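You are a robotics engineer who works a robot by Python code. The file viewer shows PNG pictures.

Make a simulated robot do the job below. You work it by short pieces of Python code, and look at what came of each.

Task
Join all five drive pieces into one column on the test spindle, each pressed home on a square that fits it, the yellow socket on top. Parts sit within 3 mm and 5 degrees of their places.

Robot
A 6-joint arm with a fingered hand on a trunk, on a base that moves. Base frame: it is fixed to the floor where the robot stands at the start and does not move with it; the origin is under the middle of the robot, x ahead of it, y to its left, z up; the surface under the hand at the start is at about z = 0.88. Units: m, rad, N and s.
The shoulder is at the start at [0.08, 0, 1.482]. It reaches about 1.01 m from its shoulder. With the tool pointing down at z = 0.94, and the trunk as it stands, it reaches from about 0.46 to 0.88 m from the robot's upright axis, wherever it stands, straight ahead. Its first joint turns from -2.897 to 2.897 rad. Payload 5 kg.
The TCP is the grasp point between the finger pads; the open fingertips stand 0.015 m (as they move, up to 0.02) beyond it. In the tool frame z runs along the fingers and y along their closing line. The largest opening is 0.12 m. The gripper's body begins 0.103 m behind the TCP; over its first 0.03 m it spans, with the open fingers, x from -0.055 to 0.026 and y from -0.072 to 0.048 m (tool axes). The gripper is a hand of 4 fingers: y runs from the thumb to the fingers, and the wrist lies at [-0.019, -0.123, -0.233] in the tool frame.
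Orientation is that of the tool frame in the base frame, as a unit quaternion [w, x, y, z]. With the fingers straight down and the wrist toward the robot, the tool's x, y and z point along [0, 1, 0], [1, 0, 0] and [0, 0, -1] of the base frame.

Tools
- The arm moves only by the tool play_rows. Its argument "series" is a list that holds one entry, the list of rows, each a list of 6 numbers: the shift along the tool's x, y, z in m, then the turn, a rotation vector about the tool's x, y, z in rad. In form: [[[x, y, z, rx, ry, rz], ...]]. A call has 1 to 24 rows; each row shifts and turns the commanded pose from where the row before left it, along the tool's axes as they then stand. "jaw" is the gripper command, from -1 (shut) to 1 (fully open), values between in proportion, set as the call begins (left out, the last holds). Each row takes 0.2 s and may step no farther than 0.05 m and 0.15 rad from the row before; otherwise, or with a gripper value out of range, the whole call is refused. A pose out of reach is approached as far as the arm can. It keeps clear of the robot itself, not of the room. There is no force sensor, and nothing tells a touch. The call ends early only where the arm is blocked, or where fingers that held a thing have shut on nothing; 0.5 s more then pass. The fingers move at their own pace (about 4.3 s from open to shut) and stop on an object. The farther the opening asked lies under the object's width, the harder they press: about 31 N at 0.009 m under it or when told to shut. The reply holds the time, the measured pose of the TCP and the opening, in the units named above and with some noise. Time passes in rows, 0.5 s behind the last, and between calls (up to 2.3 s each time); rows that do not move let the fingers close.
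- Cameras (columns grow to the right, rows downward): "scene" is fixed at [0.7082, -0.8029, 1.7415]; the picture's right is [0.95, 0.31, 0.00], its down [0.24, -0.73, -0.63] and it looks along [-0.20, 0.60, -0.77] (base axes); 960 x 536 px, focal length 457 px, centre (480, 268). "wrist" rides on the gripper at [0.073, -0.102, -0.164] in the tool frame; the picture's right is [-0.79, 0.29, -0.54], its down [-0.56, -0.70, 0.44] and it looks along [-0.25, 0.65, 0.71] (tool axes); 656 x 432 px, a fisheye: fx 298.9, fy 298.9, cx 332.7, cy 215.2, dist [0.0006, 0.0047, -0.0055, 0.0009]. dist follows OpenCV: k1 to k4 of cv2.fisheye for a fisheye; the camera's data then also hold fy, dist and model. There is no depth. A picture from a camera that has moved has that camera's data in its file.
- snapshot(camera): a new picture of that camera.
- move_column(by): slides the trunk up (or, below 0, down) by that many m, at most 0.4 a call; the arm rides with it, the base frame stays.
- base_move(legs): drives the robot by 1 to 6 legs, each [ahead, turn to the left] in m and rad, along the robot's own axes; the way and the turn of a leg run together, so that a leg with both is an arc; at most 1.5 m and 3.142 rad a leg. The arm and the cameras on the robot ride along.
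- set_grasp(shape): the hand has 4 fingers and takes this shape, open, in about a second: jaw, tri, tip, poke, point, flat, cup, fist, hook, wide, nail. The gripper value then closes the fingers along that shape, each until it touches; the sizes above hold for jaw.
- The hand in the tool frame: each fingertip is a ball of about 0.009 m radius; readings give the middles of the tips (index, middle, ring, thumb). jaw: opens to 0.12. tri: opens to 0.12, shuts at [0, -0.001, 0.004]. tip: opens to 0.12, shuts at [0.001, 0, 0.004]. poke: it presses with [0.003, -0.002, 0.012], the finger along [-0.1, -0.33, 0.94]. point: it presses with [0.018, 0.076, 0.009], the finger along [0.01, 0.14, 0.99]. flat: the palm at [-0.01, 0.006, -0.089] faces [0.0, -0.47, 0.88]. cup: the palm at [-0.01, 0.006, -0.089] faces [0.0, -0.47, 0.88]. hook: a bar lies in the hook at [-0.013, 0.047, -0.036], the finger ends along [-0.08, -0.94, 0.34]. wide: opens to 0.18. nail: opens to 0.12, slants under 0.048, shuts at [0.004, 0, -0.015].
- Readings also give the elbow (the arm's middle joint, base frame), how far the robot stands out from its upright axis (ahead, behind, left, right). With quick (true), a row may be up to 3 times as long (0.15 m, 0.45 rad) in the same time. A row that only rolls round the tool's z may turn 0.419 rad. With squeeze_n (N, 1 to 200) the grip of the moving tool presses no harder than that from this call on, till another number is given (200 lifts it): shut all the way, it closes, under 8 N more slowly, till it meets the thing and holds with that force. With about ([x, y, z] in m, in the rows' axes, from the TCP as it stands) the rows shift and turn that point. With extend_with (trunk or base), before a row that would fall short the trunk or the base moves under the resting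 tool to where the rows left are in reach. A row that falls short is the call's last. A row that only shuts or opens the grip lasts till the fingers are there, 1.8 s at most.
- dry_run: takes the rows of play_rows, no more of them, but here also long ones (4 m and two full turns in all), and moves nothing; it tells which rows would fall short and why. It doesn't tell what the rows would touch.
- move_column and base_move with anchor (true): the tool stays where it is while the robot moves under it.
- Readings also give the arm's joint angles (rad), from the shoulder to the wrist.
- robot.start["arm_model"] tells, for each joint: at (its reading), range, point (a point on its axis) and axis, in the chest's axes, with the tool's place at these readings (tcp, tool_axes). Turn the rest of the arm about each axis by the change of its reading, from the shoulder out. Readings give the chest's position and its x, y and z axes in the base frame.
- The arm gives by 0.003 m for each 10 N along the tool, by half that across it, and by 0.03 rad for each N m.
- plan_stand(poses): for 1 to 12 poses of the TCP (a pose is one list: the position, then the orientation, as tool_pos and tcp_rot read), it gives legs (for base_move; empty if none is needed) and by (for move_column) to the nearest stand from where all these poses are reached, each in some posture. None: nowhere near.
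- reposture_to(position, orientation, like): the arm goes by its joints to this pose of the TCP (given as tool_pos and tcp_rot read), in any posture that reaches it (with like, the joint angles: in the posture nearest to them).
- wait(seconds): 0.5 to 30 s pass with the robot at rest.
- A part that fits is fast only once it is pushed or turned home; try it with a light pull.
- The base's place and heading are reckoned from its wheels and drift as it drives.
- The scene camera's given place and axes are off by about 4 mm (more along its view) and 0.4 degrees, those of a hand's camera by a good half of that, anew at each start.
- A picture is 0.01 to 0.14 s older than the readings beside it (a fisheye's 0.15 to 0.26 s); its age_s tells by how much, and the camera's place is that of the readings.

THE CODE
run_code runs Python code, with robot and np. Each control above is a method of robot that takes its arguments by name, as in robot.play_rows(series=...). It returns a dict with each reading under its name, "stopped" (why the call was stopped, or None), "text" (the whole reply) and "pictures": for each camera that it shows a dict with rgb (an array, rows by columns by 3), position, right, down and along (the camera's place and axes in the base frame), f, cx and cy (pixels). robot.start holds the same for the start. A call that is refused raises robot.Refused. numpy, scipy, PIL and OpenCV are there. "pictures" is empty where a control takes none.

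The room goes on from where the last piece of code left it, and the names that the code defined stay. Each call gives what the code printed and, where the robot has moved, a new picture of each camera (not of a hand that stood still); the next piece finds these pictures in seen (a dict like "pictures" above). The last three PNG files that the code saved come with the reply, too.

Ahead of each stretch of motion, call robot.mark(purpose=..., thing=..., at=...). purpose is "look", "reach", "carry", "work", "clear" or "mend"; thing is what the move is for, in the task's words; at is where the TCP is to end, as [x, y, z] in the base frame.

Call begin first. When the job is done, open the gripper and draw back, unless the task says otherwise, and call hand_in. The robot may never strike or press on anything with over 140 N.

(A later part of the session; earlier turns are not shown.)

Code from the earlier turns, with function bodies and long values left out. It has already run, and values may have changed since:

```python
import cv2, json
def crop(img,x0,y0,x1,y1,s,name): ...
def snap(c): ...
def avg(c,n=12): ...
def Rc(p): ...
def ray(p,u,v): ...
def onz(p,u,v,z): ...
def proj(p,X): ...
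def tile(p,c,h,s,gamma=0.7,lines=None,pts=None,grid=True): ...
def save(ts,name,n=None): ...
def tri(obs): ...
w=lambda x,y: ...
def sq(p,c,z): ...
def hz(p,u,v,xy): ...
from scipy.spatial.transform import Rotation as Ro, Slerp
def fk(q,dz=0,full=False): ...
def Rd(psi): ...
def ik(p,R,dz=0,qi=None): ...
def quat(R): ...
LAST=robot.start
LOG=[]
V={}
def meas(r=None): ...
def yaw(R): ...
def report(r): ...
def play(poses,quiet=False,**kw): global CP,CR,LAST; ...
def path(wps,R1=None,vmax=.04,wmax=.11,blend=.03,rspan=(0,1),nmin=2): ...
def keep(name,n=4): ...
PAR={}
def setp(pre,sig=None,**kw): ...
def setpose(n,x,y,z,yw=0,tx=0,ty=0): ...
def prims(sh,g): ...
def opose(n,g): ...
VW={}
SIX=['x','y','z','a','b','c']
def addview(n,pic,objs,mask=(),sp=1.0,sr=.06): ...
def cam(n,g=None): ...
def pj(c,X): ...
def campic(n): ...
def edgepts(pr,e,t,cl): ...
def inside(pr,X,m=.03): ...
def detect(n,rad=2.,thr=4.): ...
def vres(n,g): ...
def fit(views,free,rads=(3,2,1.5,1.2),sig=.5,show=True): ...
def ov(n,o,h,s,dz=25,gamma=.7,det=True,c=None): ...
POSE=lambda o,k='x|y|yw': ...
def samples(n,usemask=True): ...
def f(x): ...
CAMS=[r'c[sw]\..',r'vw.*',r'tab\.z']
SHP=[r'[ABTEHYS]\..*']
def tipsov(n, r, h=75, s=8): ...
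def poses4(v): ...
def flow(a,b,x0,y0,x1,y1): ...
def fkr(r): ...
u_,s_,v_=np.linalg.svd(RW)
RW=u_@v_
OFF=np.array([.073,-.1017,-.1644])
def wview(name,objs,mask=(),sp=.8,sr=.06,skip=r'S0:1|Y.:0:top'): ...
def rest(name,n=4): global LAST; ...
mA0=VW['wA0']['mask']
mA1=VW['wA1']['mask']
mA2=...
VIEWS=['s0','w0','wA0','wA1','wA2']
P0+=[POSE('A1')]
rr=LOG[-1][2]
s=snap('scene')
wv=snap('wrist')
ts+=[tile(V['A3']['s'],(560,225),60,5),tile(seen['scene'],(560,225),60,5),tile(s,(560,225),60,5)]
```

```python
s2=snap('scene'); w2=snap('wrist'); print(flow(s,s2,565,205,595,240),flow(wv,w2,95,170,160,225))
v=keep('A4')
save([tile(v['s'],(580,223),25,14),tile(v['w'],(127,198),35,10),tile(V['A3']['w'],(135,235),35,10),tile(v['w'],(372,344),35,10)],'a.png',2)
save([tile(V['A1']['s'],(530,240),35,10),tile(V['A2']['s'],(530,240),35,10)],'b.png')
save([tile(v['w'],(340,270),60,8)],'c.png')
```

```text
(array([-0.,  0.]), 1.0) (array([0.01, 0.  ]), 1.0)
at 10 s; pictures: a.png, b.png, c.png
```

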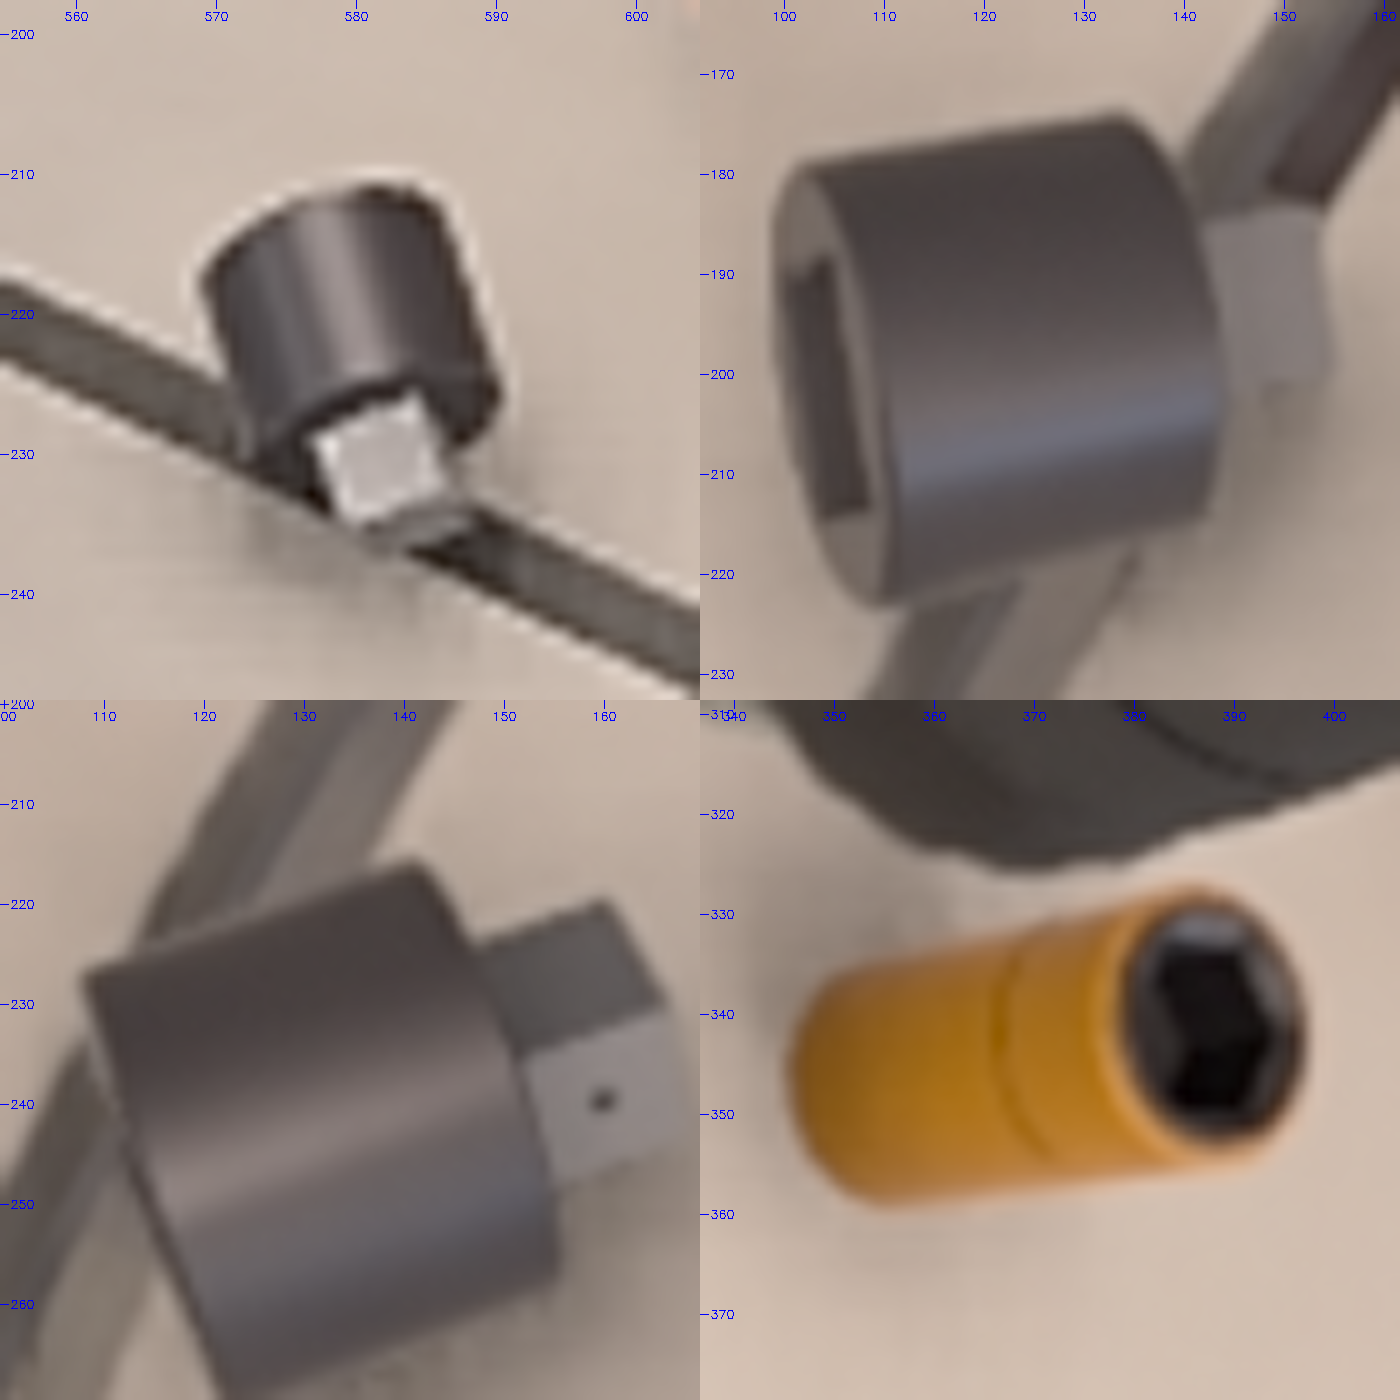

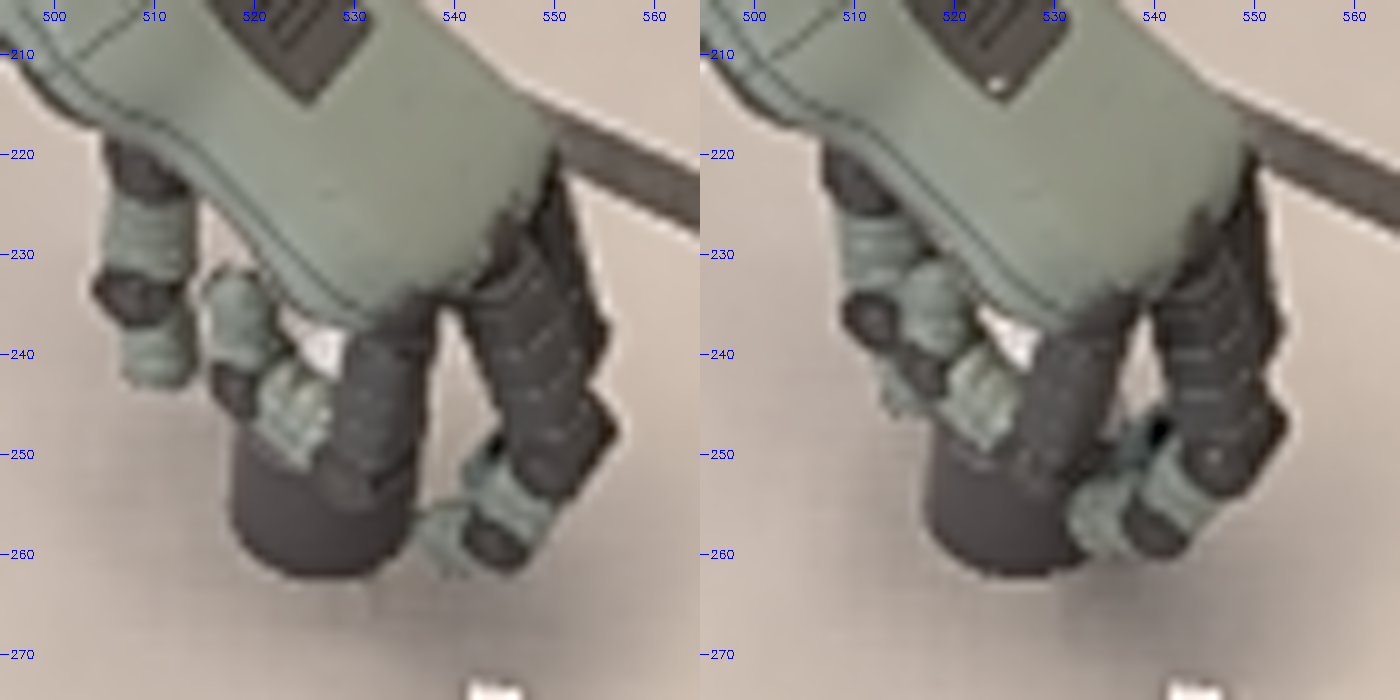

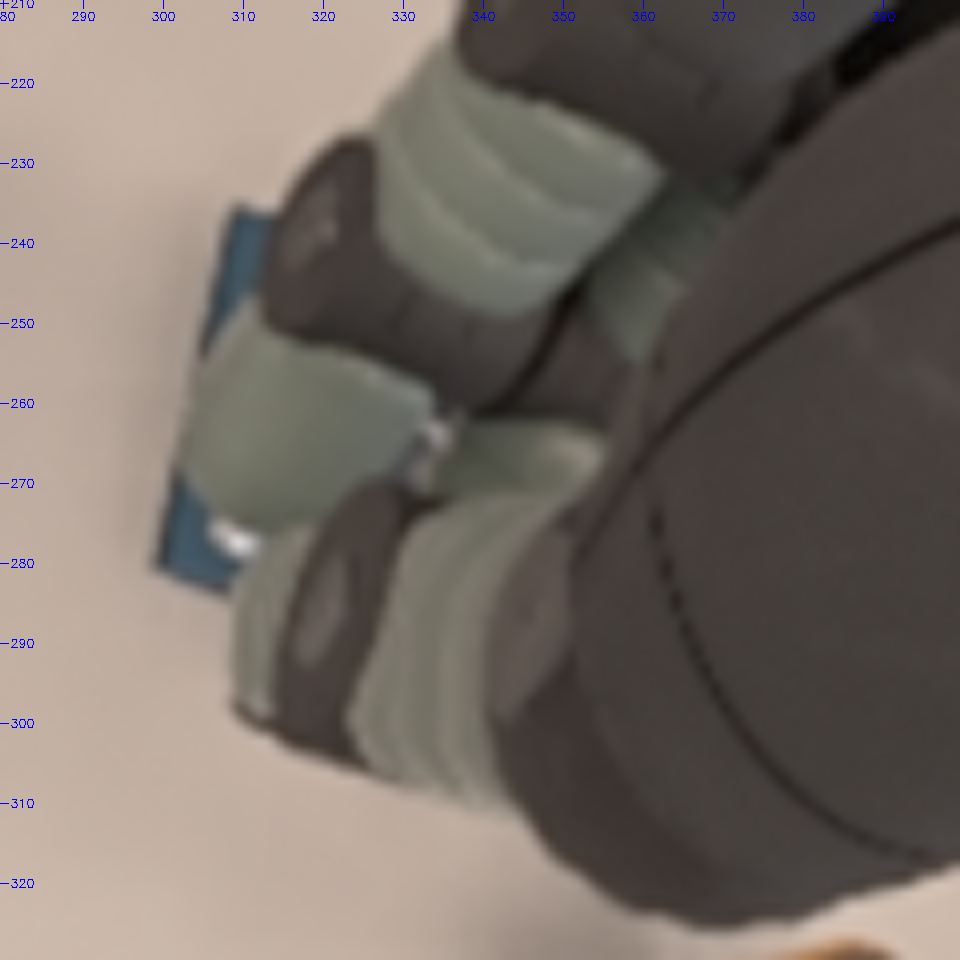

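```python
CP=np.mean([LOG[-1][2]['tool_pos'],LAST['tool_pos'],V['A4']['w']['position']-meas()[1]@OFF,fk(np.array(LAST['joint angles']),LAST['chest position'][2]-1.483)[0]+[.0005,-.0003,.001]],0); print(CP)
CR=Rc(V['A4']['w'])@RW.T; print(np.degrees(Ro.from_matrix(CR@meas()[1].T).as_rotvec()))
V['A4']['cp']=CP.copy()
mA4=[[(305,300),(303,270),(302,255),(315,225),(340,195),(400,140),(656,100),(656,432),(540,400),(503,368),(480,330),(463,298),(408,322),(370,329),(345,316)]]
setpose('A2',0,0,0)
wview('A4',['A2','Y0','S0'],mA4,1,.08)
b,_=tri([(campic('s0'),(577.8,217.5)),(campic('wA4'),(105,201))]); print(b,_)
t_,_=tri([(campic('s0'),(584,234.8)),(campic('wA4'),(151,192.5))]); print(t_,_)
m=(t_-b)/np.linalg.norm(t_-b); print(m,np.linalg.norm(t_-b))
def setaxis(n,b,m,yw=0):
    ax=np.cross([0,0,1],m); ax=ax/np.linalg.norm(ax)*np.degrees(np.arccos(m[2])); setpose(n,b[0],b[1],b[2]-PAR['tab.z'],yw,ax[0],ax[1])
setaxis('A2',b,m,np.degrees(np.arctan2(m[1],m[0])))
addview('sA4',V['A4']['s'],['A2'])
P6=lambda o:o+r'\.(x|y|z|yw|tx|ty)'
fit(['sA4','wA4'],[P6('A2'),r'vwA4\..'],rads=(4,3,2,1.5,1.2))
p,R=opose('A2',PAR.__getitem__); print(p,R)
save([ov('sA4','A2',25,14,c=(580,223)),ov('wA4','A2',35,10,c=(127,198))],'a.png')
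cs=campic('s0')
for u in[(555,217.7),(555,223.5),(604,241),(604,247)]: print(onz(cs,*u,PAR['tab.z']))
```

```text
[ 0.5864 -0.0838  1.0453]
[-0.1221  0.0399  0.0349]
[686.217   95.4711 905.8567] [array([ 0.5267, -0.2974]), array([0.4351, 1.3793])]
[712.1161  46.0986 897.5258] [array([ 0.2865, -0.1482]), array([0.1985, 0.6735])]
[ 0.4594 -0.8758 -0.1478] 56.372089585873304
{'sA4': (87, 0.29), 'wA4': (296, 0.19)}
  A2 x=683.58(0.23) y=96.09(0.36) z=26.07(0.41) yw=-30.27(1.60) tx=88.87(0.31) ty=50.52(0.43)
  vwA4 x=-1.30(0.40) y=-0.60(0.42) z=-0.91(0.34) a=0.02(0.05) b=0.07(0.07) c=-0.01(0.04)
[683.5804  96.0927 908.9631] [[ 0.3456  0.8045  0.483 ]
 [ 0.4073  0.3351 -0.8496]
 [-0.8454  0.4904 -0.2118]]
[626.3642  98.4916 882.8884]
[631.0777  76.9316 882.8884]
[764.146   54.3816 882.8884]
[767.2569  33.5566 882.8884]
at 10 s; pictures: a.png
```

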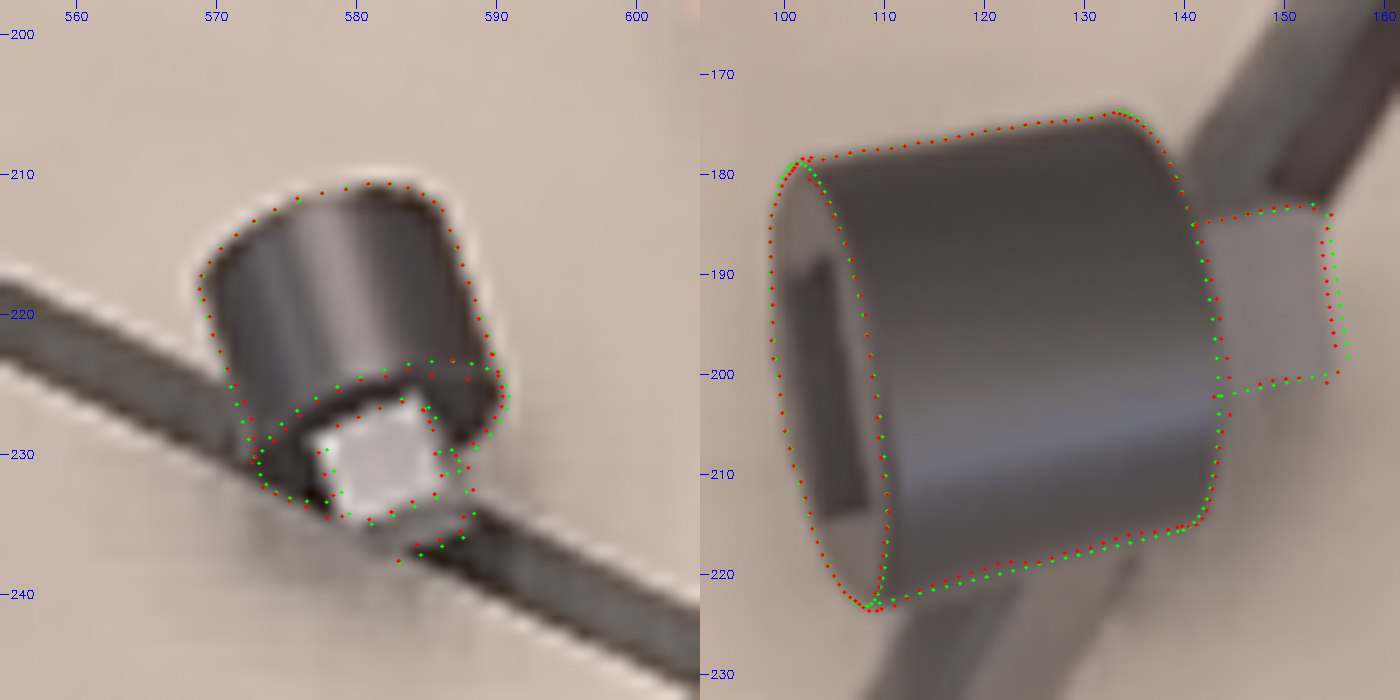

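```python
def intool(name,u,v,x):
    cs=campic('s0'); d=ray(cs,u,v); R=V[name]['cr']; o=R.T@(cs['position']-V[name]['cp']*1000); d=R.T@d; return o+d*(x-o[0])/d[0]
print('ring PIP',intool('A1',530.5,251,-34),'ring MCP',intool('A1',535,232,-34),'ring tip',intool('A1',518,235,-33),'mid tip',intool('A1',540,258,-12),'mid DIP',intool('A1',545,258,-12),'mid PIP',intool('A1',551,249,-12),'mid MCP',intool('A1',543,229,-12))
pA,RA=opose('A2',PAR.__getitem__); mA=RA[:,2]; psiA=np.degrees(np.arctan2(mA[1],mA[0]))+90
def Rt(psi,t): return Rd(psi)@Ro.from_rotvec([0,np.radians(t),0]).as_matrix()
for t in(30,35,40):
    R=Rt(psiA,t); c=(pA+mA*20.5)/1000; p=c-R@[0,0,.005]; print(t,'up in tool',R[2],'m in tool',R.T@mA,p,ik(p,R))
    beta=90-np.degrees(np.arcsin(mA[2]))-t
    for psi in(42,-48,-138):
        R2=Rt(psi,-beta)
        print('   ',psi,R2@R.T@mA,[ik(np.array([.5325,-.4955,z]),R2) for z in(.975,1.06)])
```

```text
ring PIP [-34.      23.6324 -36.0529] ring MCP [ -34.       28.4783 -102.4871] ring tip [-33.     -13.0792 -67.9801] mid tip [-12.      40.9219  -0.7012] mid DIP [-12.      53.4955  -8.7361] mid PIP [-12.      64.2834 -47.4787] mid MCP [-12.      37.2401 -98.091 ]
30 up in tool [ 0.5    0.    -0.866] m in tool [-0.9523  0.     -0.3052] [0.6947 0.0765 0.909 ] (array([ 0.1724,  0.5468,  0.    ,  0.9805,  0.7919, -1.3282, -0.6303]), np.float64(0.678898793023855))
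    42 [0. 0. 1.] [(array([ 1.0914,  0.2274,  0.    ,  1.3705,  1.2471, -0.9542, -2.7372]), np.float64(0.2647899973107064)), (array([ 1.0914,  0.2353,  0.    ,  1.6089,  1.101 , -1.05  , -2.4674]), np.float64(0.5345451546916986))]
    -48 [ 0. -0.  1.] [(array([ 0.4548,  0.6137,  0.    ,  0.7522, -1.3768, -1.2473,  0.3279]), np.float64(0.7173126486228821)), (array([ 0.4548,  0.5599,  0.    ,  1.1004, -1.2912, -1.3169,  0.0293]), np.float64(0.6902006301231498))]
    -138 [-0. -0.  1.] [(array([ 0.6666,  1.091 ,  0.    ,  0.2084, -0.6787, -2.0394,  1.1203]), -9), (array([ 0.665 ,  1.1717,  0.    ,  0.2083, -0.741 , -2.1567,  1.0308]), -9)]
35 up in tool [ 0.5736  0.     -0.8192] m in tool [-0.9221  0.     -0.387 ] [0.6949 0.0762 0.9087] (array([ 0.194 ,  0.5952,  0.    ,  0.8581,  0.8643, -1.3361, -0.6624]), np.float64(0.6710732012398621))
    42 [0. 0. 1.] [(array([ 1.0869,  0.2464,  0.    ,  1.3982,  1.1417, -0.9993, -2.5883]), np.float64(0.41363408664476253)), (array([ 1.0868,  0.264 ,  0.    ,  1.6234,  1.0201, -1.1141, -2.3423]), np.float64(0.6596538059107777))]
    -48 [ 0. -0.  1.] [(array([ 0.4684,  0.5788,  0.    ,  0.8709, -1.2795, -1.2339,  0.2681]), np.float64(0.773205959831899)), (array([ 0.4684,  0.5506,  0.    ,  1.1705, -1.2017, -1.3225,  0.    ]), np.float64(0.684652040520233))]
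    -138 [-0. -0.  1.] [(array([ 0.6701,  1.0978,  0.    ,  0.2083, -0.6536, -2.007 ,  1.1807]), -9), (array([ 0.6685,  1.1812,  0.    ,  0.2084, -0.709 , -2.1254,  1.0969]), -9)]
40 up in tool [ 0.6428  0.     -0.766 ] m in tool [-0.8848  0.     -0.4659] [0.6951 0.0759 0.9085] (array([ 0.2134,  0.6568,  0.    ,  0.7035,  0.9369, -1.3374, -0.71  ]), np.float64(0.6686050226192868))
    42 [0. 0. 1.] [(array([ 1.0817,  0.2715,  0.    ,  1.4144,  1.0513, -1.0541, -2.4558]), np.float64(0.5461789134803121)), (array([ 1.0816,  0.2975,  0.    ,  1.6278,  0.9528, -1.1835, -2.2316]), np.float64(0.7703235480799693))]
    -48 [ 0. -0.  1.] [(array([ 0.4847,  0.5526,  0.    ,  0.9695, -1.1829, -1.2259,  0.2185]), np.float64(0.7812217729424131)), (array([ 0.4847,  0.5435,  0.    ,  1.2345, -1.1124, -1.3316, -0.0251]), np.float64(0.675579983917316))]
    -138 [-0. -0.  1.] [(array([ 0.6727,  1.1035,  0.    ,  0.2084, -0.6326, -1.974 ,  1.2375]), -9), (array([ 0.6711,  1.1895,  0.    ,  0.2083, -0.682 , -2.0933,  1.1585]), -9)]
at 10 s; pictures: none, as the robot has not moved
```

```python
_play0=play
def play(poses,**kw):
    global CP,CR
    r=_play0(poses,**kw)
    if r['stopped']: CP,CR=meas(r)
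    return r
R=Rt(psiA,35); pg=(pA+mA*21.5)/1000-R@[0,0,.004]; print(pg)
robot.mark(purpose='mend',thing='big black adapter (drive piece) that fell',at=[round(float(x),4) for x in pg])
ps=path([pg-R@[0,0,.07]+[0,0,.05],pg],R,vmax=.017,rspan=(0,.7),blend=.06); print(len(ps))
r=play(ps,jaw=0.2)
v=rest('A5')
wview('A5',['A2'],mA1)
save([tipsov('wA5',LAST,60,6),ov('wA5','A2',60,6,c=(325,280))],'a.png')
save([tile(v['s'],(585,205),50,9)],'b.png')
```

```text
[0.6951 0.0758 0.9077]
19
t 14.5 stop None cmd [0.6951 0.0758 0.9077] meas [0.6944 0.0771 0.9087] d mm [-0.7  1.3  1. ] drot deg [ 0.03  0.13 -0.03] yaw 29.59 gap 0.0722 chest 1.4832
t 15.0 stop None cmd [0.6951 0.0758 0.9077] meas [0.6942 0.077  0.9087] d mm [-0.9  1.2  1. ] drot deg [ 0.02  0.18 -0.18] yaw 29.44 gap 0.0722 chest 1.4832
rel cmd: meas [-0.9  1.2  1. ] cam [ 0.3 -0.2  1. ] fk [-1.3  0.6  0.7]
[[0.0106, 0.0447, 0.0047], [-0.0103, 0.0442, 0.0048], [-0.0333, -0.008, -0.0653], [0.0008, -0.0459, 0.0044]]
at 15 s; pictures: scene, wrist, a.png, b.png
```

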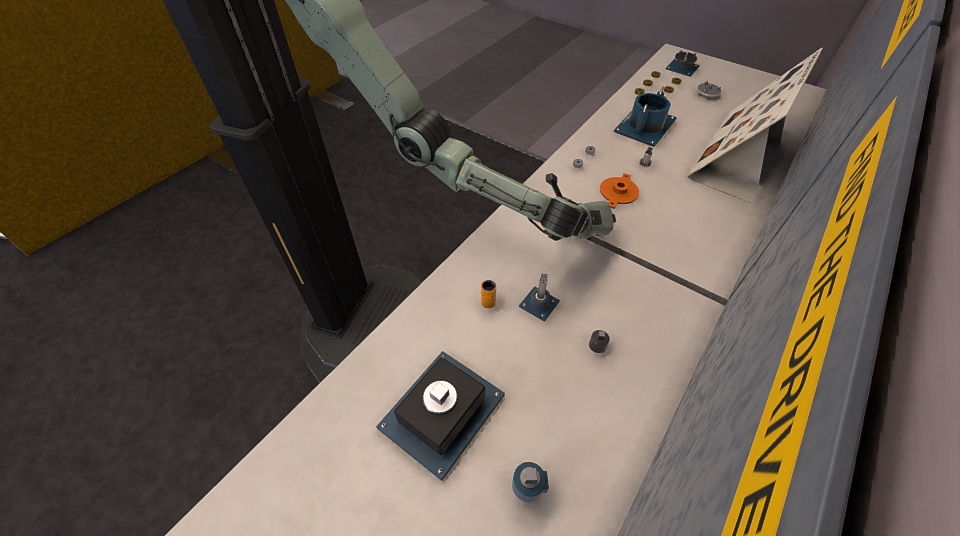

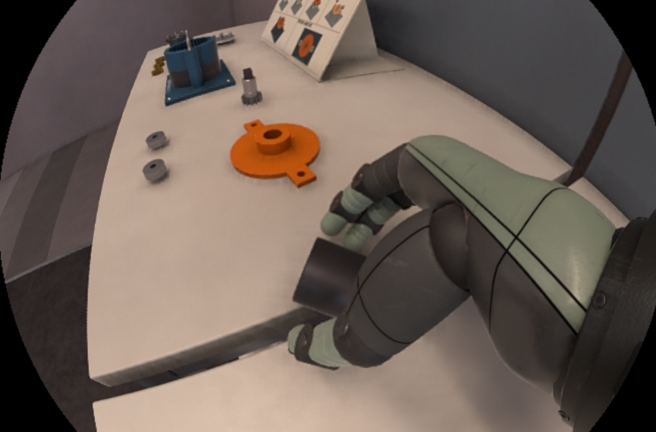

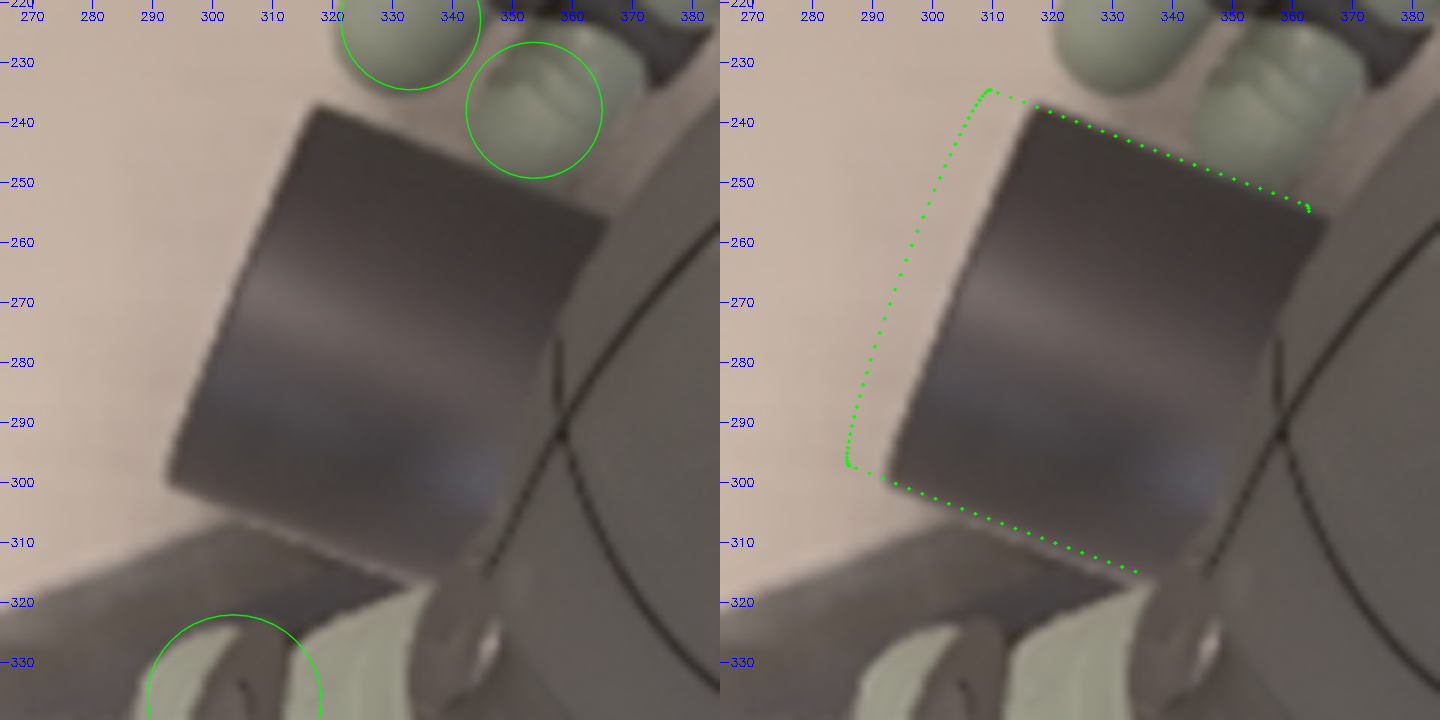

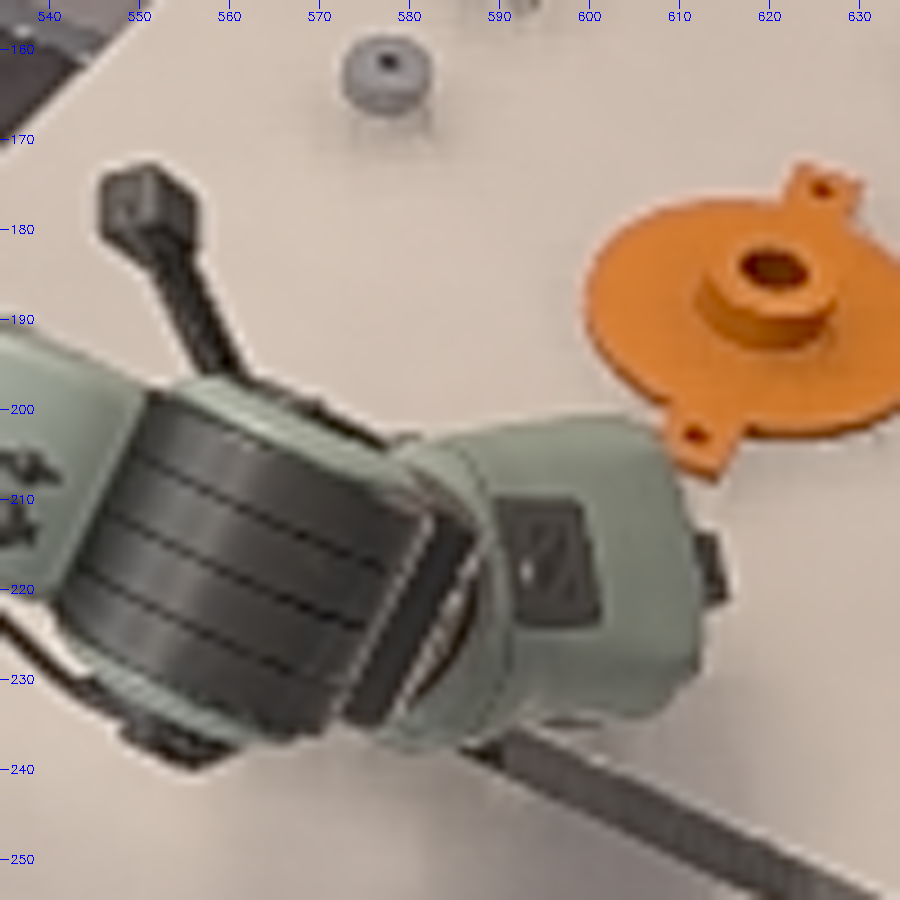

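```python
cs=campic('s0')
feat={'hub':{'s0':(620.7,184.3),'w0':(228.2,273.7),'wA0':(49.2,129.8),'wA4':(18,118),'wA5':(272,134)},
 'tab1':{'s0':(611.8,202.7),'w0':(254,301),'wA0':(87,153.5),'wA4':(56,141),'wA5':(300,174)},
 'tab2':{'s0':(625.8,175.5),'w0':(198,252),'wA0':(20,123),'wA5':(254,124)},
 'rol1':{'s0':(577.7,161.3),'w0':(153,317),'wA5':(153,166)},
 'rol2':{'s0':(590,148.5),'w0':(124,277),'wA5':(154,136)}}
ts=[]
for k,d in feat.items():
    for n in('s0','w0','wA0','wA4','wA5'):
        ts.append(tile(VW[n]['pic'],d[n],12,12,pts=[((0,255,0),[d[n]])]) if n in d else np.zeros((288,288,3),np.uint8))
    print(k,tri([(campic(n),u) for n,u in d.items()]))
save(ts,'a.png',5)
```

```text
hub (array([775.6855, 261.5478, 904.0836]), [array([0.1135, 0.9492]), array([ 0.7925, -0.0016]), array([-0.1209, -0.0445]), array([-1.1147,  0.0993]), array([-1.2506, -0.8174])])
tab1 (array([762.655 , 194.786 , 889.5251]), [array([-0.1634,  0.8502]), array([ 0.9393, -0.4453]), array([0.6478, 1.2221]), array([-1.7568, -0.5984]), array([-1.2576, -1.2148])])
tab2 (array([786.7568, 328.436 , 887.315 ]), [array([0.4117, 0.6836]), array([ 1.1213, -0.4554]), array([-0.6693,  0.6431]), array([-2.1185, -0.3175])])
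rol1 (array([640.6939, 336.6073, 896.4605]), [array([-0.1832,  0.8049]), array([ 0.5204, -1.396 ]), array([-2.367 , -0.3626])])
rol2 (array([665.7063, 412.552 , 896.8889]), [array([0.2326, 0.3925]), array([-0.0155, -0.0624]), array([-0.879 , -0.2439])])
at 15 s; pictures: a.png
```

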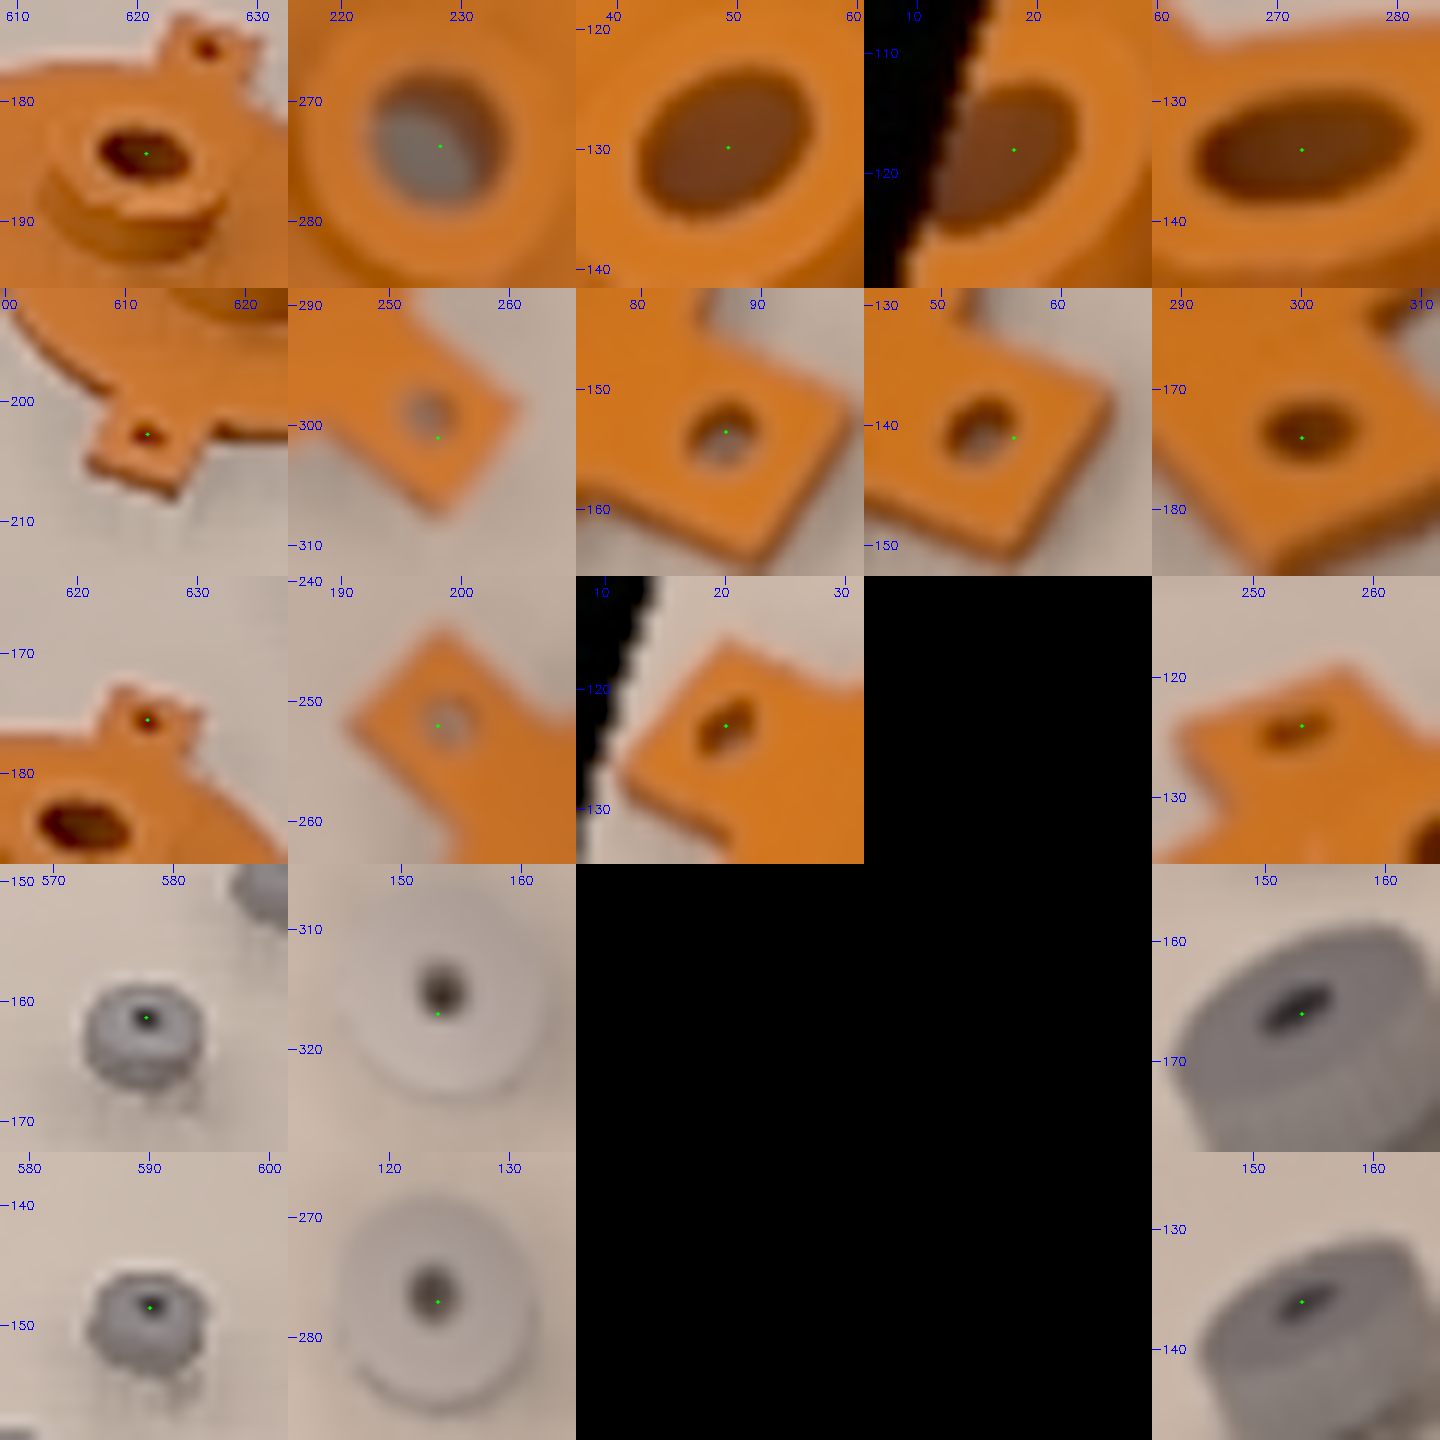

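```python
feat={'hub':{'s0':(620.5,184.5),'w0':(228.0,273.3),'wA0':(48.9,129.6),'wA5':(272.2,133.9)},
 'tab1':{'s0':(611.8,202.8),'w0':(253.4,298.9),'wA0':(86.8,153.7),'wA4':(53.3,140.3),'wA5':(300.6,173.5)},
 'tab2':{'s0':(625.8,175.6),'w0':(199.1,251.6),'wA0':(20.1,123.2),'wA5':(253.5,124.4)},
 'rol1':{'s0':(577.8,161.4),'w0':(153.4,315.2),'wA5':(152.7,165.8)},
 'rol2':{'s0':(590.2,148.3),'w0':(123.6,276.4),'wA5':(154.4,136.1)}}
for k,d in feat.items():
    X,_=tri([(campic(n),u) for n,u in d.items()]); setp('f'+k,x=X[0],y=X[1],z=X[2])
_vres0=vres
def vres(n,g):
    r=[_vres0(n,g)]
    for k,d in feat.items():
        if n in d: r.append(2.5*(pj(cam(n,g),[g('f'+k+'.'+a) for a in 'xyz'])-d[n]))
    return np.concatenate(r)
CAMS+=[r'f.*']
VIEWS+=['sA4','wA4','wA5']; P0+=[P6('A2')]
setpose('A3',*[PAR['A2.'+k] for k in('x','y','z','yw','tx','ty')])
for k,d in zip('xyz',mA*5.3): PAR['A3.'+k]+=d
VW['wA5']['objs']=[]
fit(VIEWS,P0+SHP+CAMS,rads=(4,3,2,1.5,1.2))
save([ov('wA5','A2',60,6,c=(325,280))],'a.png')
VW['wA5']['objs']=['A2']; t1=ov('wA5','A2',60,6,c=(325,280))
save([t1,ov('wA4','A2',36,10,c=(127,198))],'a.png')
```

```text
{'s0': (820, 0.1), 'w0': (326, 0.19), 'wA0': (383, 0.17), 'wA1': (309, 0.12), 'wA2': (280, 0.11), 'sA4': (83, 0.21), 'wA4': (296, 0.18), 'wA5': (10, 0.11)}
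  tab z=880.81(1.38)
  cs x=4.95(2.40) y=0.55(1.99) z=-8.05(3.30) a=0.09(0.09) b=-0.06(0.10) c=-0.17(0.12)
  cw x=-0.81(1.16) y=-0.06(1.37) z=2.86(1.09) a=-0.05(0.09) b=-0.09(0.09) c=0.11(0.11)
  A r=23.42(0.07) h=39.34(0.17) l=21.03(0.16) s=19.00(0.09)
  B r=18.42(0.15) h=32.32(0.51) l=14.10(0.85) s=12.55(0.26)
  T r0=19.77(0.55) h0=28.79(0.69) r=26.81(0.12) h1=65.96(0.61) r2=16.05(0.13) h=74.96(0.69) l=20.62(0.77) bw=27.80(0.66) b0=34.56(1.82) b1=60.24(1.21) bx=30.58(0.30) s=18.92(0.21)
  E r0=12.00(3.00) h0=26.01(3.00) r=8.13(0.18) h=83.62(0.88) l=15.05(0.89) s=12.68(0.26)
  Y r=16.91(0.07) h=64.05(3.00)
  H a=68.73(0.31) t=4.64(0.35) r=20.44(0.18) h=34.20(0.43)
  S a=159.32(0.55) b=199.63(0.65) t=9.25(0.43) c=110.00(4.00) d=140.00(4.00) h0=50.00(4.00) r=30.49(0.15) h=70.51(0.66) l=24.65(0.66) s=25.46(0.20)
  A0 x=590.38(1.18) y=-57.05(1.14) yw=-18.68(0.37)
  B0 x=799.56(1.49) y=-255.61(1.51) yw=8.55(3.27)
  T0 x=727.10(1.88) y=-582.66(2.03) yw=18.55(0.72)
  E0 x=654.45(1.30) y=-189.36(1.39) yw=9.36(3.02)
  H0 x=654.52(1.31) y=-190.00(1.30) yw=-17.49(0.31)
  Y0 x=541.37(1.30) y=-221.74(1.33)
  S0 x=535.60(1.68) y=-497.73(1.84) yw=-17.65(0.15)
  vw0 x=0.56(0.71) y=0.06(0.78) z=-0.68(0.80) a=0.01(0.05) b=-0.01(0.05) c=0.01(0.04)
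  vwA0 x=-0.17(0.75) y=-1.49(0.69) z=0.84(0.60) a=0.23(0.06) b=0.09(0.10) c=-0.00(0.05)
  vwA1 x=0.20(0.64) y=0.36(0.64) z=1.97(0.64) a=-0.08(0.07) b=-0.09(0.11) c=-0.05(0.06)
  vwA2 x=0.15(0.54) y=-0.21(0.59) z=-0.49(0.57) a=-0.05(0.05) b=0.01(0.06) c=-0.01(0.05)
  A1 x=589.00(1.20) y=-57.10(1.14) yw=-19.54(0.49)
  A2 x=686.68(1.23) y=96.86(1.13) z=25.76(0.48) yw=-28.77(1.58) tx=88.63(0.33) ty=50.95(0.47)
  vwA4 x=-1.06(0.65) y=-0.13(0.68) z=-0.24(0.56) a=0.04(0.06) b=0.04(0.07) c=0.00(0.05)
  vwA5 x=-0.05(0.65) y=0.45(0.72) z=0.58(0.65) a=0.03(0.06) b=-0.00(0.06) c=-0.01(0.06)
  fhub x=777.92(1.40) y=263.31(1.26) z=903.08(1.40)
  ftab1 x=766.41(1.35) y=198.04(1.24) z=886.73(1.41)
  ftab2 x=788.69(1.49) y=328.33(1.33) z=887.30(1.44)
  frol1 x=643.71(1.42) y=336.93(1.26) z=896.22(1.44)
  frol2 x=668.07(1.52) y=413.25(1.37) z=896.65(1.50)
at 15 s; pictures: a.png
```

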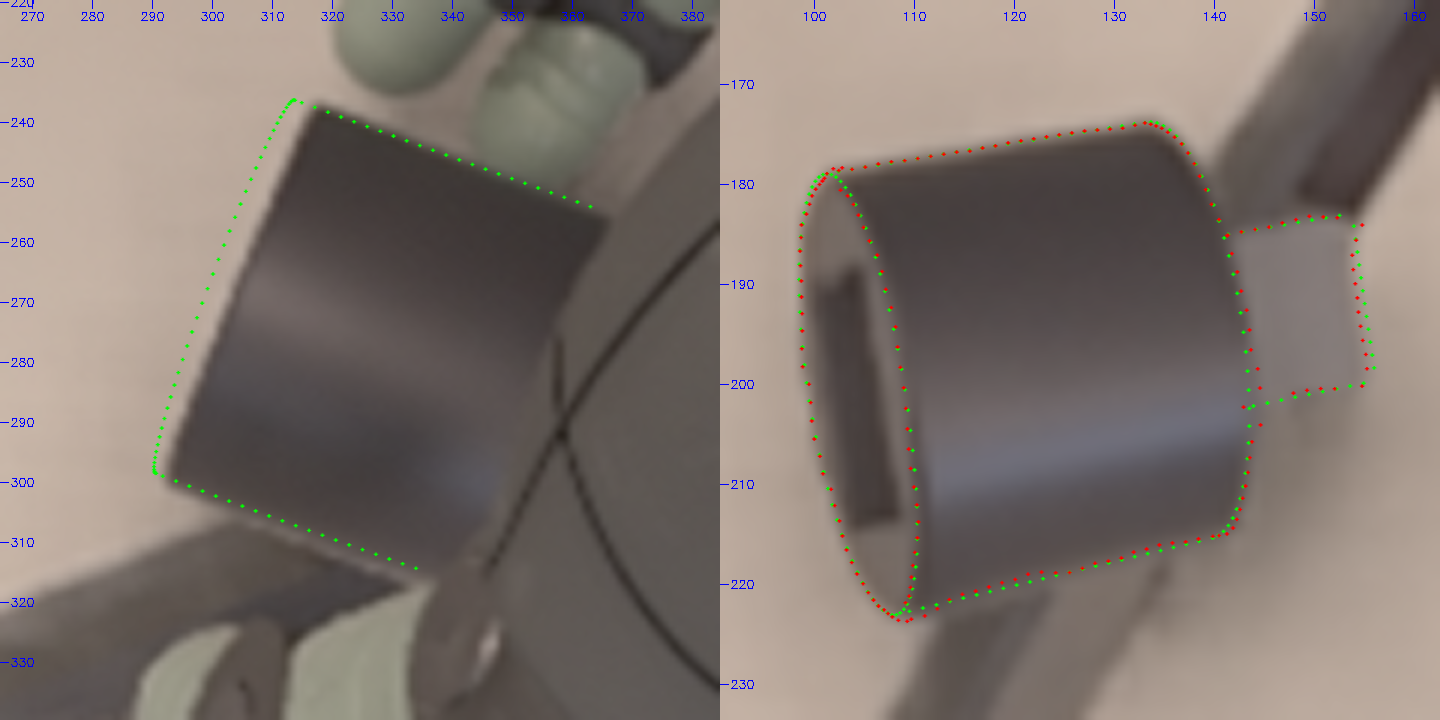

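```python
BAK=dict(PAR)
def toolpose(n):
    pic=VW[n]['pic']; Rt_=Rc(pic)@RW.T; d=np.array([PAR['v'+n+'.'+k] for k in SIX]); dR=Ro.from_rotvec(np.radians(d[3:])).as_matrix()
    return pic['position']*1000+d[:3]-dR@Rt_@OFF*1000, dR@Rt_
def inhand(n,o,s=0):
    p,R=toolpose(n); q,Q=opose(o,PAR.__getitem__); return R.T@(q+Q[:,2]*s-p),R.T@Q
VW['wA5']['objs']=['A3']
for k in('x','y','z','yw','tx','ty'): PAR['A3.'+k]=PAR['A2.'+k]
fit(['wA5'],[POSE('A3','x|y|z')],rads=(5,3,2,1.5)); print(inhand('wA5','A3',21.5))
VW['wA5']['objs']=['A2']
fit(VIEWS,P0+SHP+CAMS,rads=(5,4,3,2,1.5,1.2))
print(inhand('wA5','A2',21.5)); print(inhand('wA2','A1',0),inhand('wA2','A0',0)[0])
save([ov('wA5','A2',60,6,c=(325,280)),tipsov('wA5',LAST,90,4)],'a.png')
```

```text
{'wA5': (91, 0.34)}
  A3 x=686.40(0.20) y=92.71(0.31) z=28.56(0.53)
(array([-4.0717,  0.6378,  1.4197]), array([[-0.3291,  0.2057, -0.9216],
       [ 0.5193,  0.8546,  0.0053],
       [ 0.7887, -0.4768, -0.388 ]]))
{'s0': (821, 0.1), 'w0': (328, 0.19), 'wA0': (381, 0.12), 'wA1': (328, 0.15), 'wA2': (280, 0.13), 'sA4': (86, 0.2), 'wA4': (300, 0.2), 'wA5': (92, 0.27)}
  tab z=880.10(1.37)
  cs x=5.42(2.32) y=2.02(1.92) z=-8.68(3.34) a=0.09(0.08) b=-0.04(0.10) c=-0.20(0.12)
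  cw x=-0.12(1.06) y=-0.96(1.36) z=4.31(0.98) a=-0.12(0.08) b=-0.16(0.09) c=0.12(0.10)
  A r=23.45(0.08) h=39.37(0.17) l=19.25(0.14) s=19.00(0.09)
  B r=18.46(0.15) h=32.15(0.51) l=14.18(0.85) s=12.55(0.26)
  T r0=19.83(0.56) h0=28.78(0.69) r=26.81(0.13) h1=65.95(0.61) r2=16.06(0.13) h=74.97(0.69) l=20.59(0.76) bw=27.81(0.66) b0=34.59(1.85) b1=60.17(1.22) bx=30.60(0.30) s=18.92(0.21)
  E r0=12.00(3.00) h0=26.01(3.00) r=8.13(0.18) h=83.57(0.88) l=15.23(0.91) s=12.69(0.26)
  Y r=16.94(0.07) h=64.05(3.00)
  H a=68.85(0.31) t=4.52(0.35) r=20.43(0.18) h=34.17(0.43)
  S a=159.49(0.55) b=199.74(0.65) t=9.08(0.43) c=110.00(4.00) d=140.00(4.00) h0=50.00(4.00) r=30.50(0.15) h=70.37(0.66) l=24.73(0.66) s=25.45(0.21)
  A0 x=591.67(1.15) y=-57.96(1.03) yw=-18.67(0.38)
  B0 x=800.88(1.45) y=-256.43(1.43) yw=8.69(3.28)
  T0 x=728.45(1.83) y=-583.76(2.00) yw=18.60(0.72)
  E0 x=655.67(1.27) y=-190.27(1.32) yw=9.50(3.03)
  H0 x=655.76(1.27) y=-190.89(1.22) yw=-17.46(0.31)
  Y0 x=542.67(1.27) y=-223.07(1.26)
  S0 x=536.86(1.64) y=-498.83(1.82) yw=-17.66(0.15)
  vw0 x=0.44(0.70) y=0.11(0.79) z=-0.41(0.80) a=-0.02(0.05) b=-0.01(0.05) c=0.05(0.04)
  vwA0 x=-0.59(0.75) y=-0.91(0.69) z=0.11(0.62) a=0.12(0.06) b=-0.02(0.10) c=0.02(0.05)
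  vwA1 x=0.22(0.62) y=-0.01(0.64) z=2.73(0.61) a=0.02(0.07) b=0.02(0.10) c=0.01(0.06)
  vwA2 x=0.05(0.52) y=-0.02(0.59) z=0.30(0.56) a=-0.01(0.05) b=0.02(0.06) c=0.00(0.05)
  A1 x=590.49(1.16) y=-57.72(1.02) yw=-19.24(0.52)
  A2 x=688.19(1.19) y=94.61(0.96) z=27.04(0.47) yw=-32.80(1.49) tx=89.81(0.27) ty=49.92(0.41)
  vwA4 x=-0.33(0.64) y=-0.95(0.67) z=-0.71(0.57) a=0.04(0.06) b=0.04(0.07) c=-0.07(0.05)
  vwA5 x=-0.31(0.63) y=0.76(0.71) z=-0.01(0.63) a=0.02(0.06) b=-0.01(0.06) c=-0.03(0.05)
  fhub x=778.73(1.39) y=263.23(1.14) z=902.30(1.40)
  ftab1 x=768.22(1.40) y=197.77(1.12) z=885.68(1.44)
  ftab2 x=789.75(1.48) y=328.18(1.21) z=886.29(1.45)
  frol1 x=644.72(1.35) y=336.73(1.16) z=895.61(1.44)
  frol2 x=669.05(1.45) y=413.13(1.26) z=895.77(1.49)
(array([-4.7061,  2.8905,  3.2055]), array([[-0.3377,  0.1728, -0.9253],
       [ 0.4733,  0.8809, -0.0083],
       [ 0.8136, -0.4407, -0.3793]]))
(array([-0.5991,  2.5803, 31.1729]), array([[-0.075 ,  0.9972,  0.0015],
       [ 0.9972,  0.075 , -0.0019],
       [-0.002 ,  0.0014, -1.    ]])) [-0.523   3.7818 31.1708]
at 15 s; pictures: a.png
```

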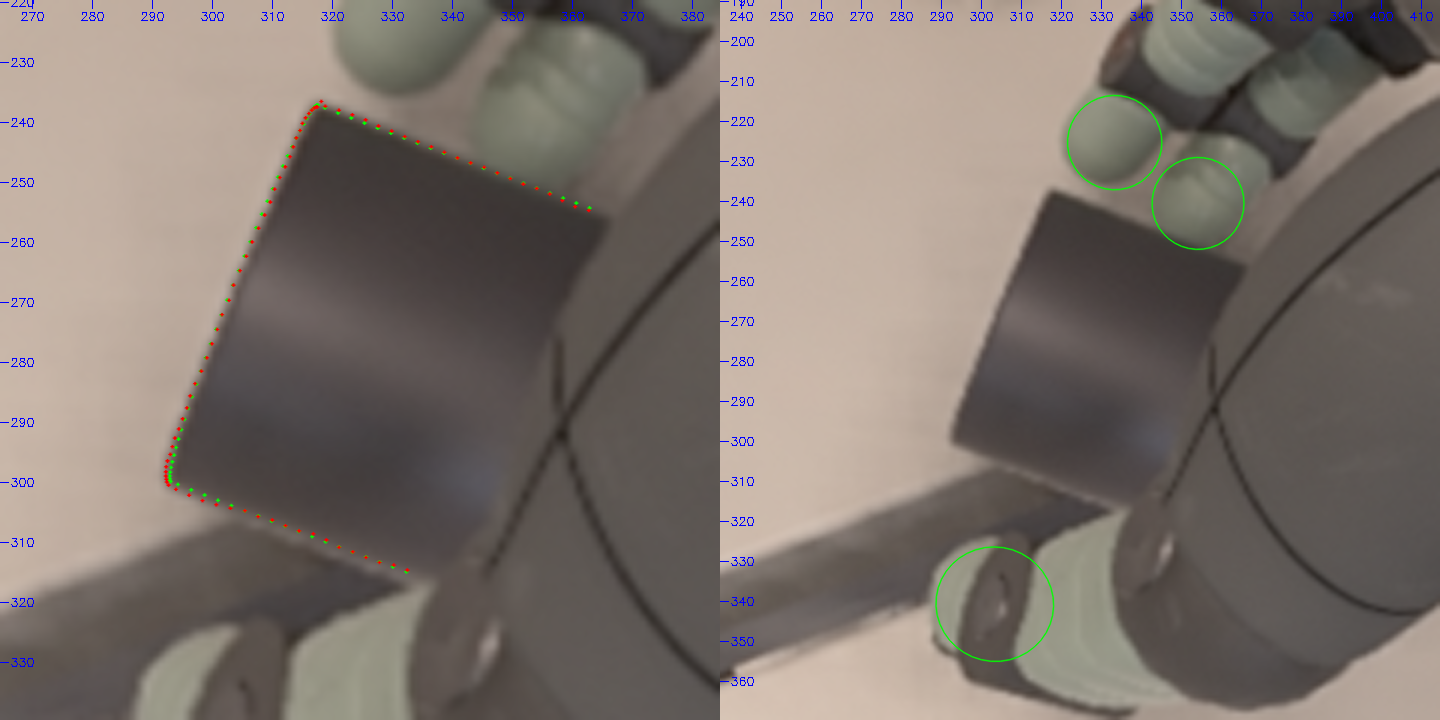

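```python
pg=CP+CR@[-.0045,.0024,-.0005]
robot.mark(purpose='mend',thing='big black adapter (drive piece) that fell',at=[round(float(x),4) for x in pg])
r=play([((CP+pg)/2,CR),(pg,CR)])
r=play([(CP,CR)],jaw=-1,squeeze_n=12); print(r['fingertips'])
v=rest('A6'); print(LAST['text'])
def copypose(a,b):
    for k in('x','y','z','yw','tx','ty'): PAR[b+'.'+k]=PAR[a+'.'+k]
copypose('A2','A3'); wview('A6',['A3'],mA2)
save([tipsov('wA6',LAST,60,6),ov('wA6','A3',60,6,c=(325,280))],'a.png')
```

```text
t 15.7 stop None cmd [0.6991 0.0736 0.9055] meas [0.6978 0.0749 0.9058] d mm [-1.3  1.3  0.3] drot deg [ 0.08  0.27 -0.16] yaw 29.46 gap 0.0722 chest 1.4831
t 17.8 stop None cmd [0.6991 0.0736 0.9055] meas [0.6981 0.0754 0.9057] d mm [-1.   1.8  0.2] drot deg [ 0.03  0.13 -0.03] yaw 29.59 gap 0.0421 chest 1.4831
[[0.0112, 0.0275, 0.0055], [-0.0112, 0.0285, 0.006], [-0.0334, -0.0078, -0.0726], [0.0004, -0.0319, 0.0029]]
t 18.3 stop None cmd [0.6991 0.0736 0.9055] meas [0.6981 0.0753 0.9057] d mm [-1.   1.7  0.2] drot deg [ 0.03  0.13 -0.03] yaw 29.59 gap 0.0415 chest 1.4831
rel cmd: meas [-1.   1.7  0.2] cam [-1.2  1.4  1. ] fk [-1.6  1.4 -0.1]
[[0.0109, 0.0283, 0.0052], [-0.0112, 0.0285, 0.006], [-0.0328, -0.007, -0.0753], [0.0004, -0.0319, 0.0029]]
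time: 18.3
tool_pos: [0.6981, 0.0753, 0.9057]
tcp_rot: [-0.261, 0.48, 0.824, 0.151]
finger_gap: 0.0415
shape: tri
fingertips: [[0.0109, 0.0283, 0.0052], [-0.0112, 0.0285, 0.006], [-0.0328, -0.007, -0.0753], [0.0004, -0.0319, 0.0029]]
joint angles: [0.195, 0.611, 0.0, 0.82, 0.867, -1.323, -0.677]
elbow: [0.3418, -0.0528, 1.171]
trunk travel left (down, up): [-0.762, 0.078]
robot x, y, heading: [-0.0002, 0.0027, 0.0]
stands out: [0.787, 0.296, 0.338, 0.338]
chest position: [0.0007, -0.0006, 1.4831]
chest axes: [[1.0, 0.0, -0.0002], [0.0, 1.0, -0.0001], [0.0002, 0.0001, 1.0]]
at 18 s; pictures: scene, wrist, a.png
```

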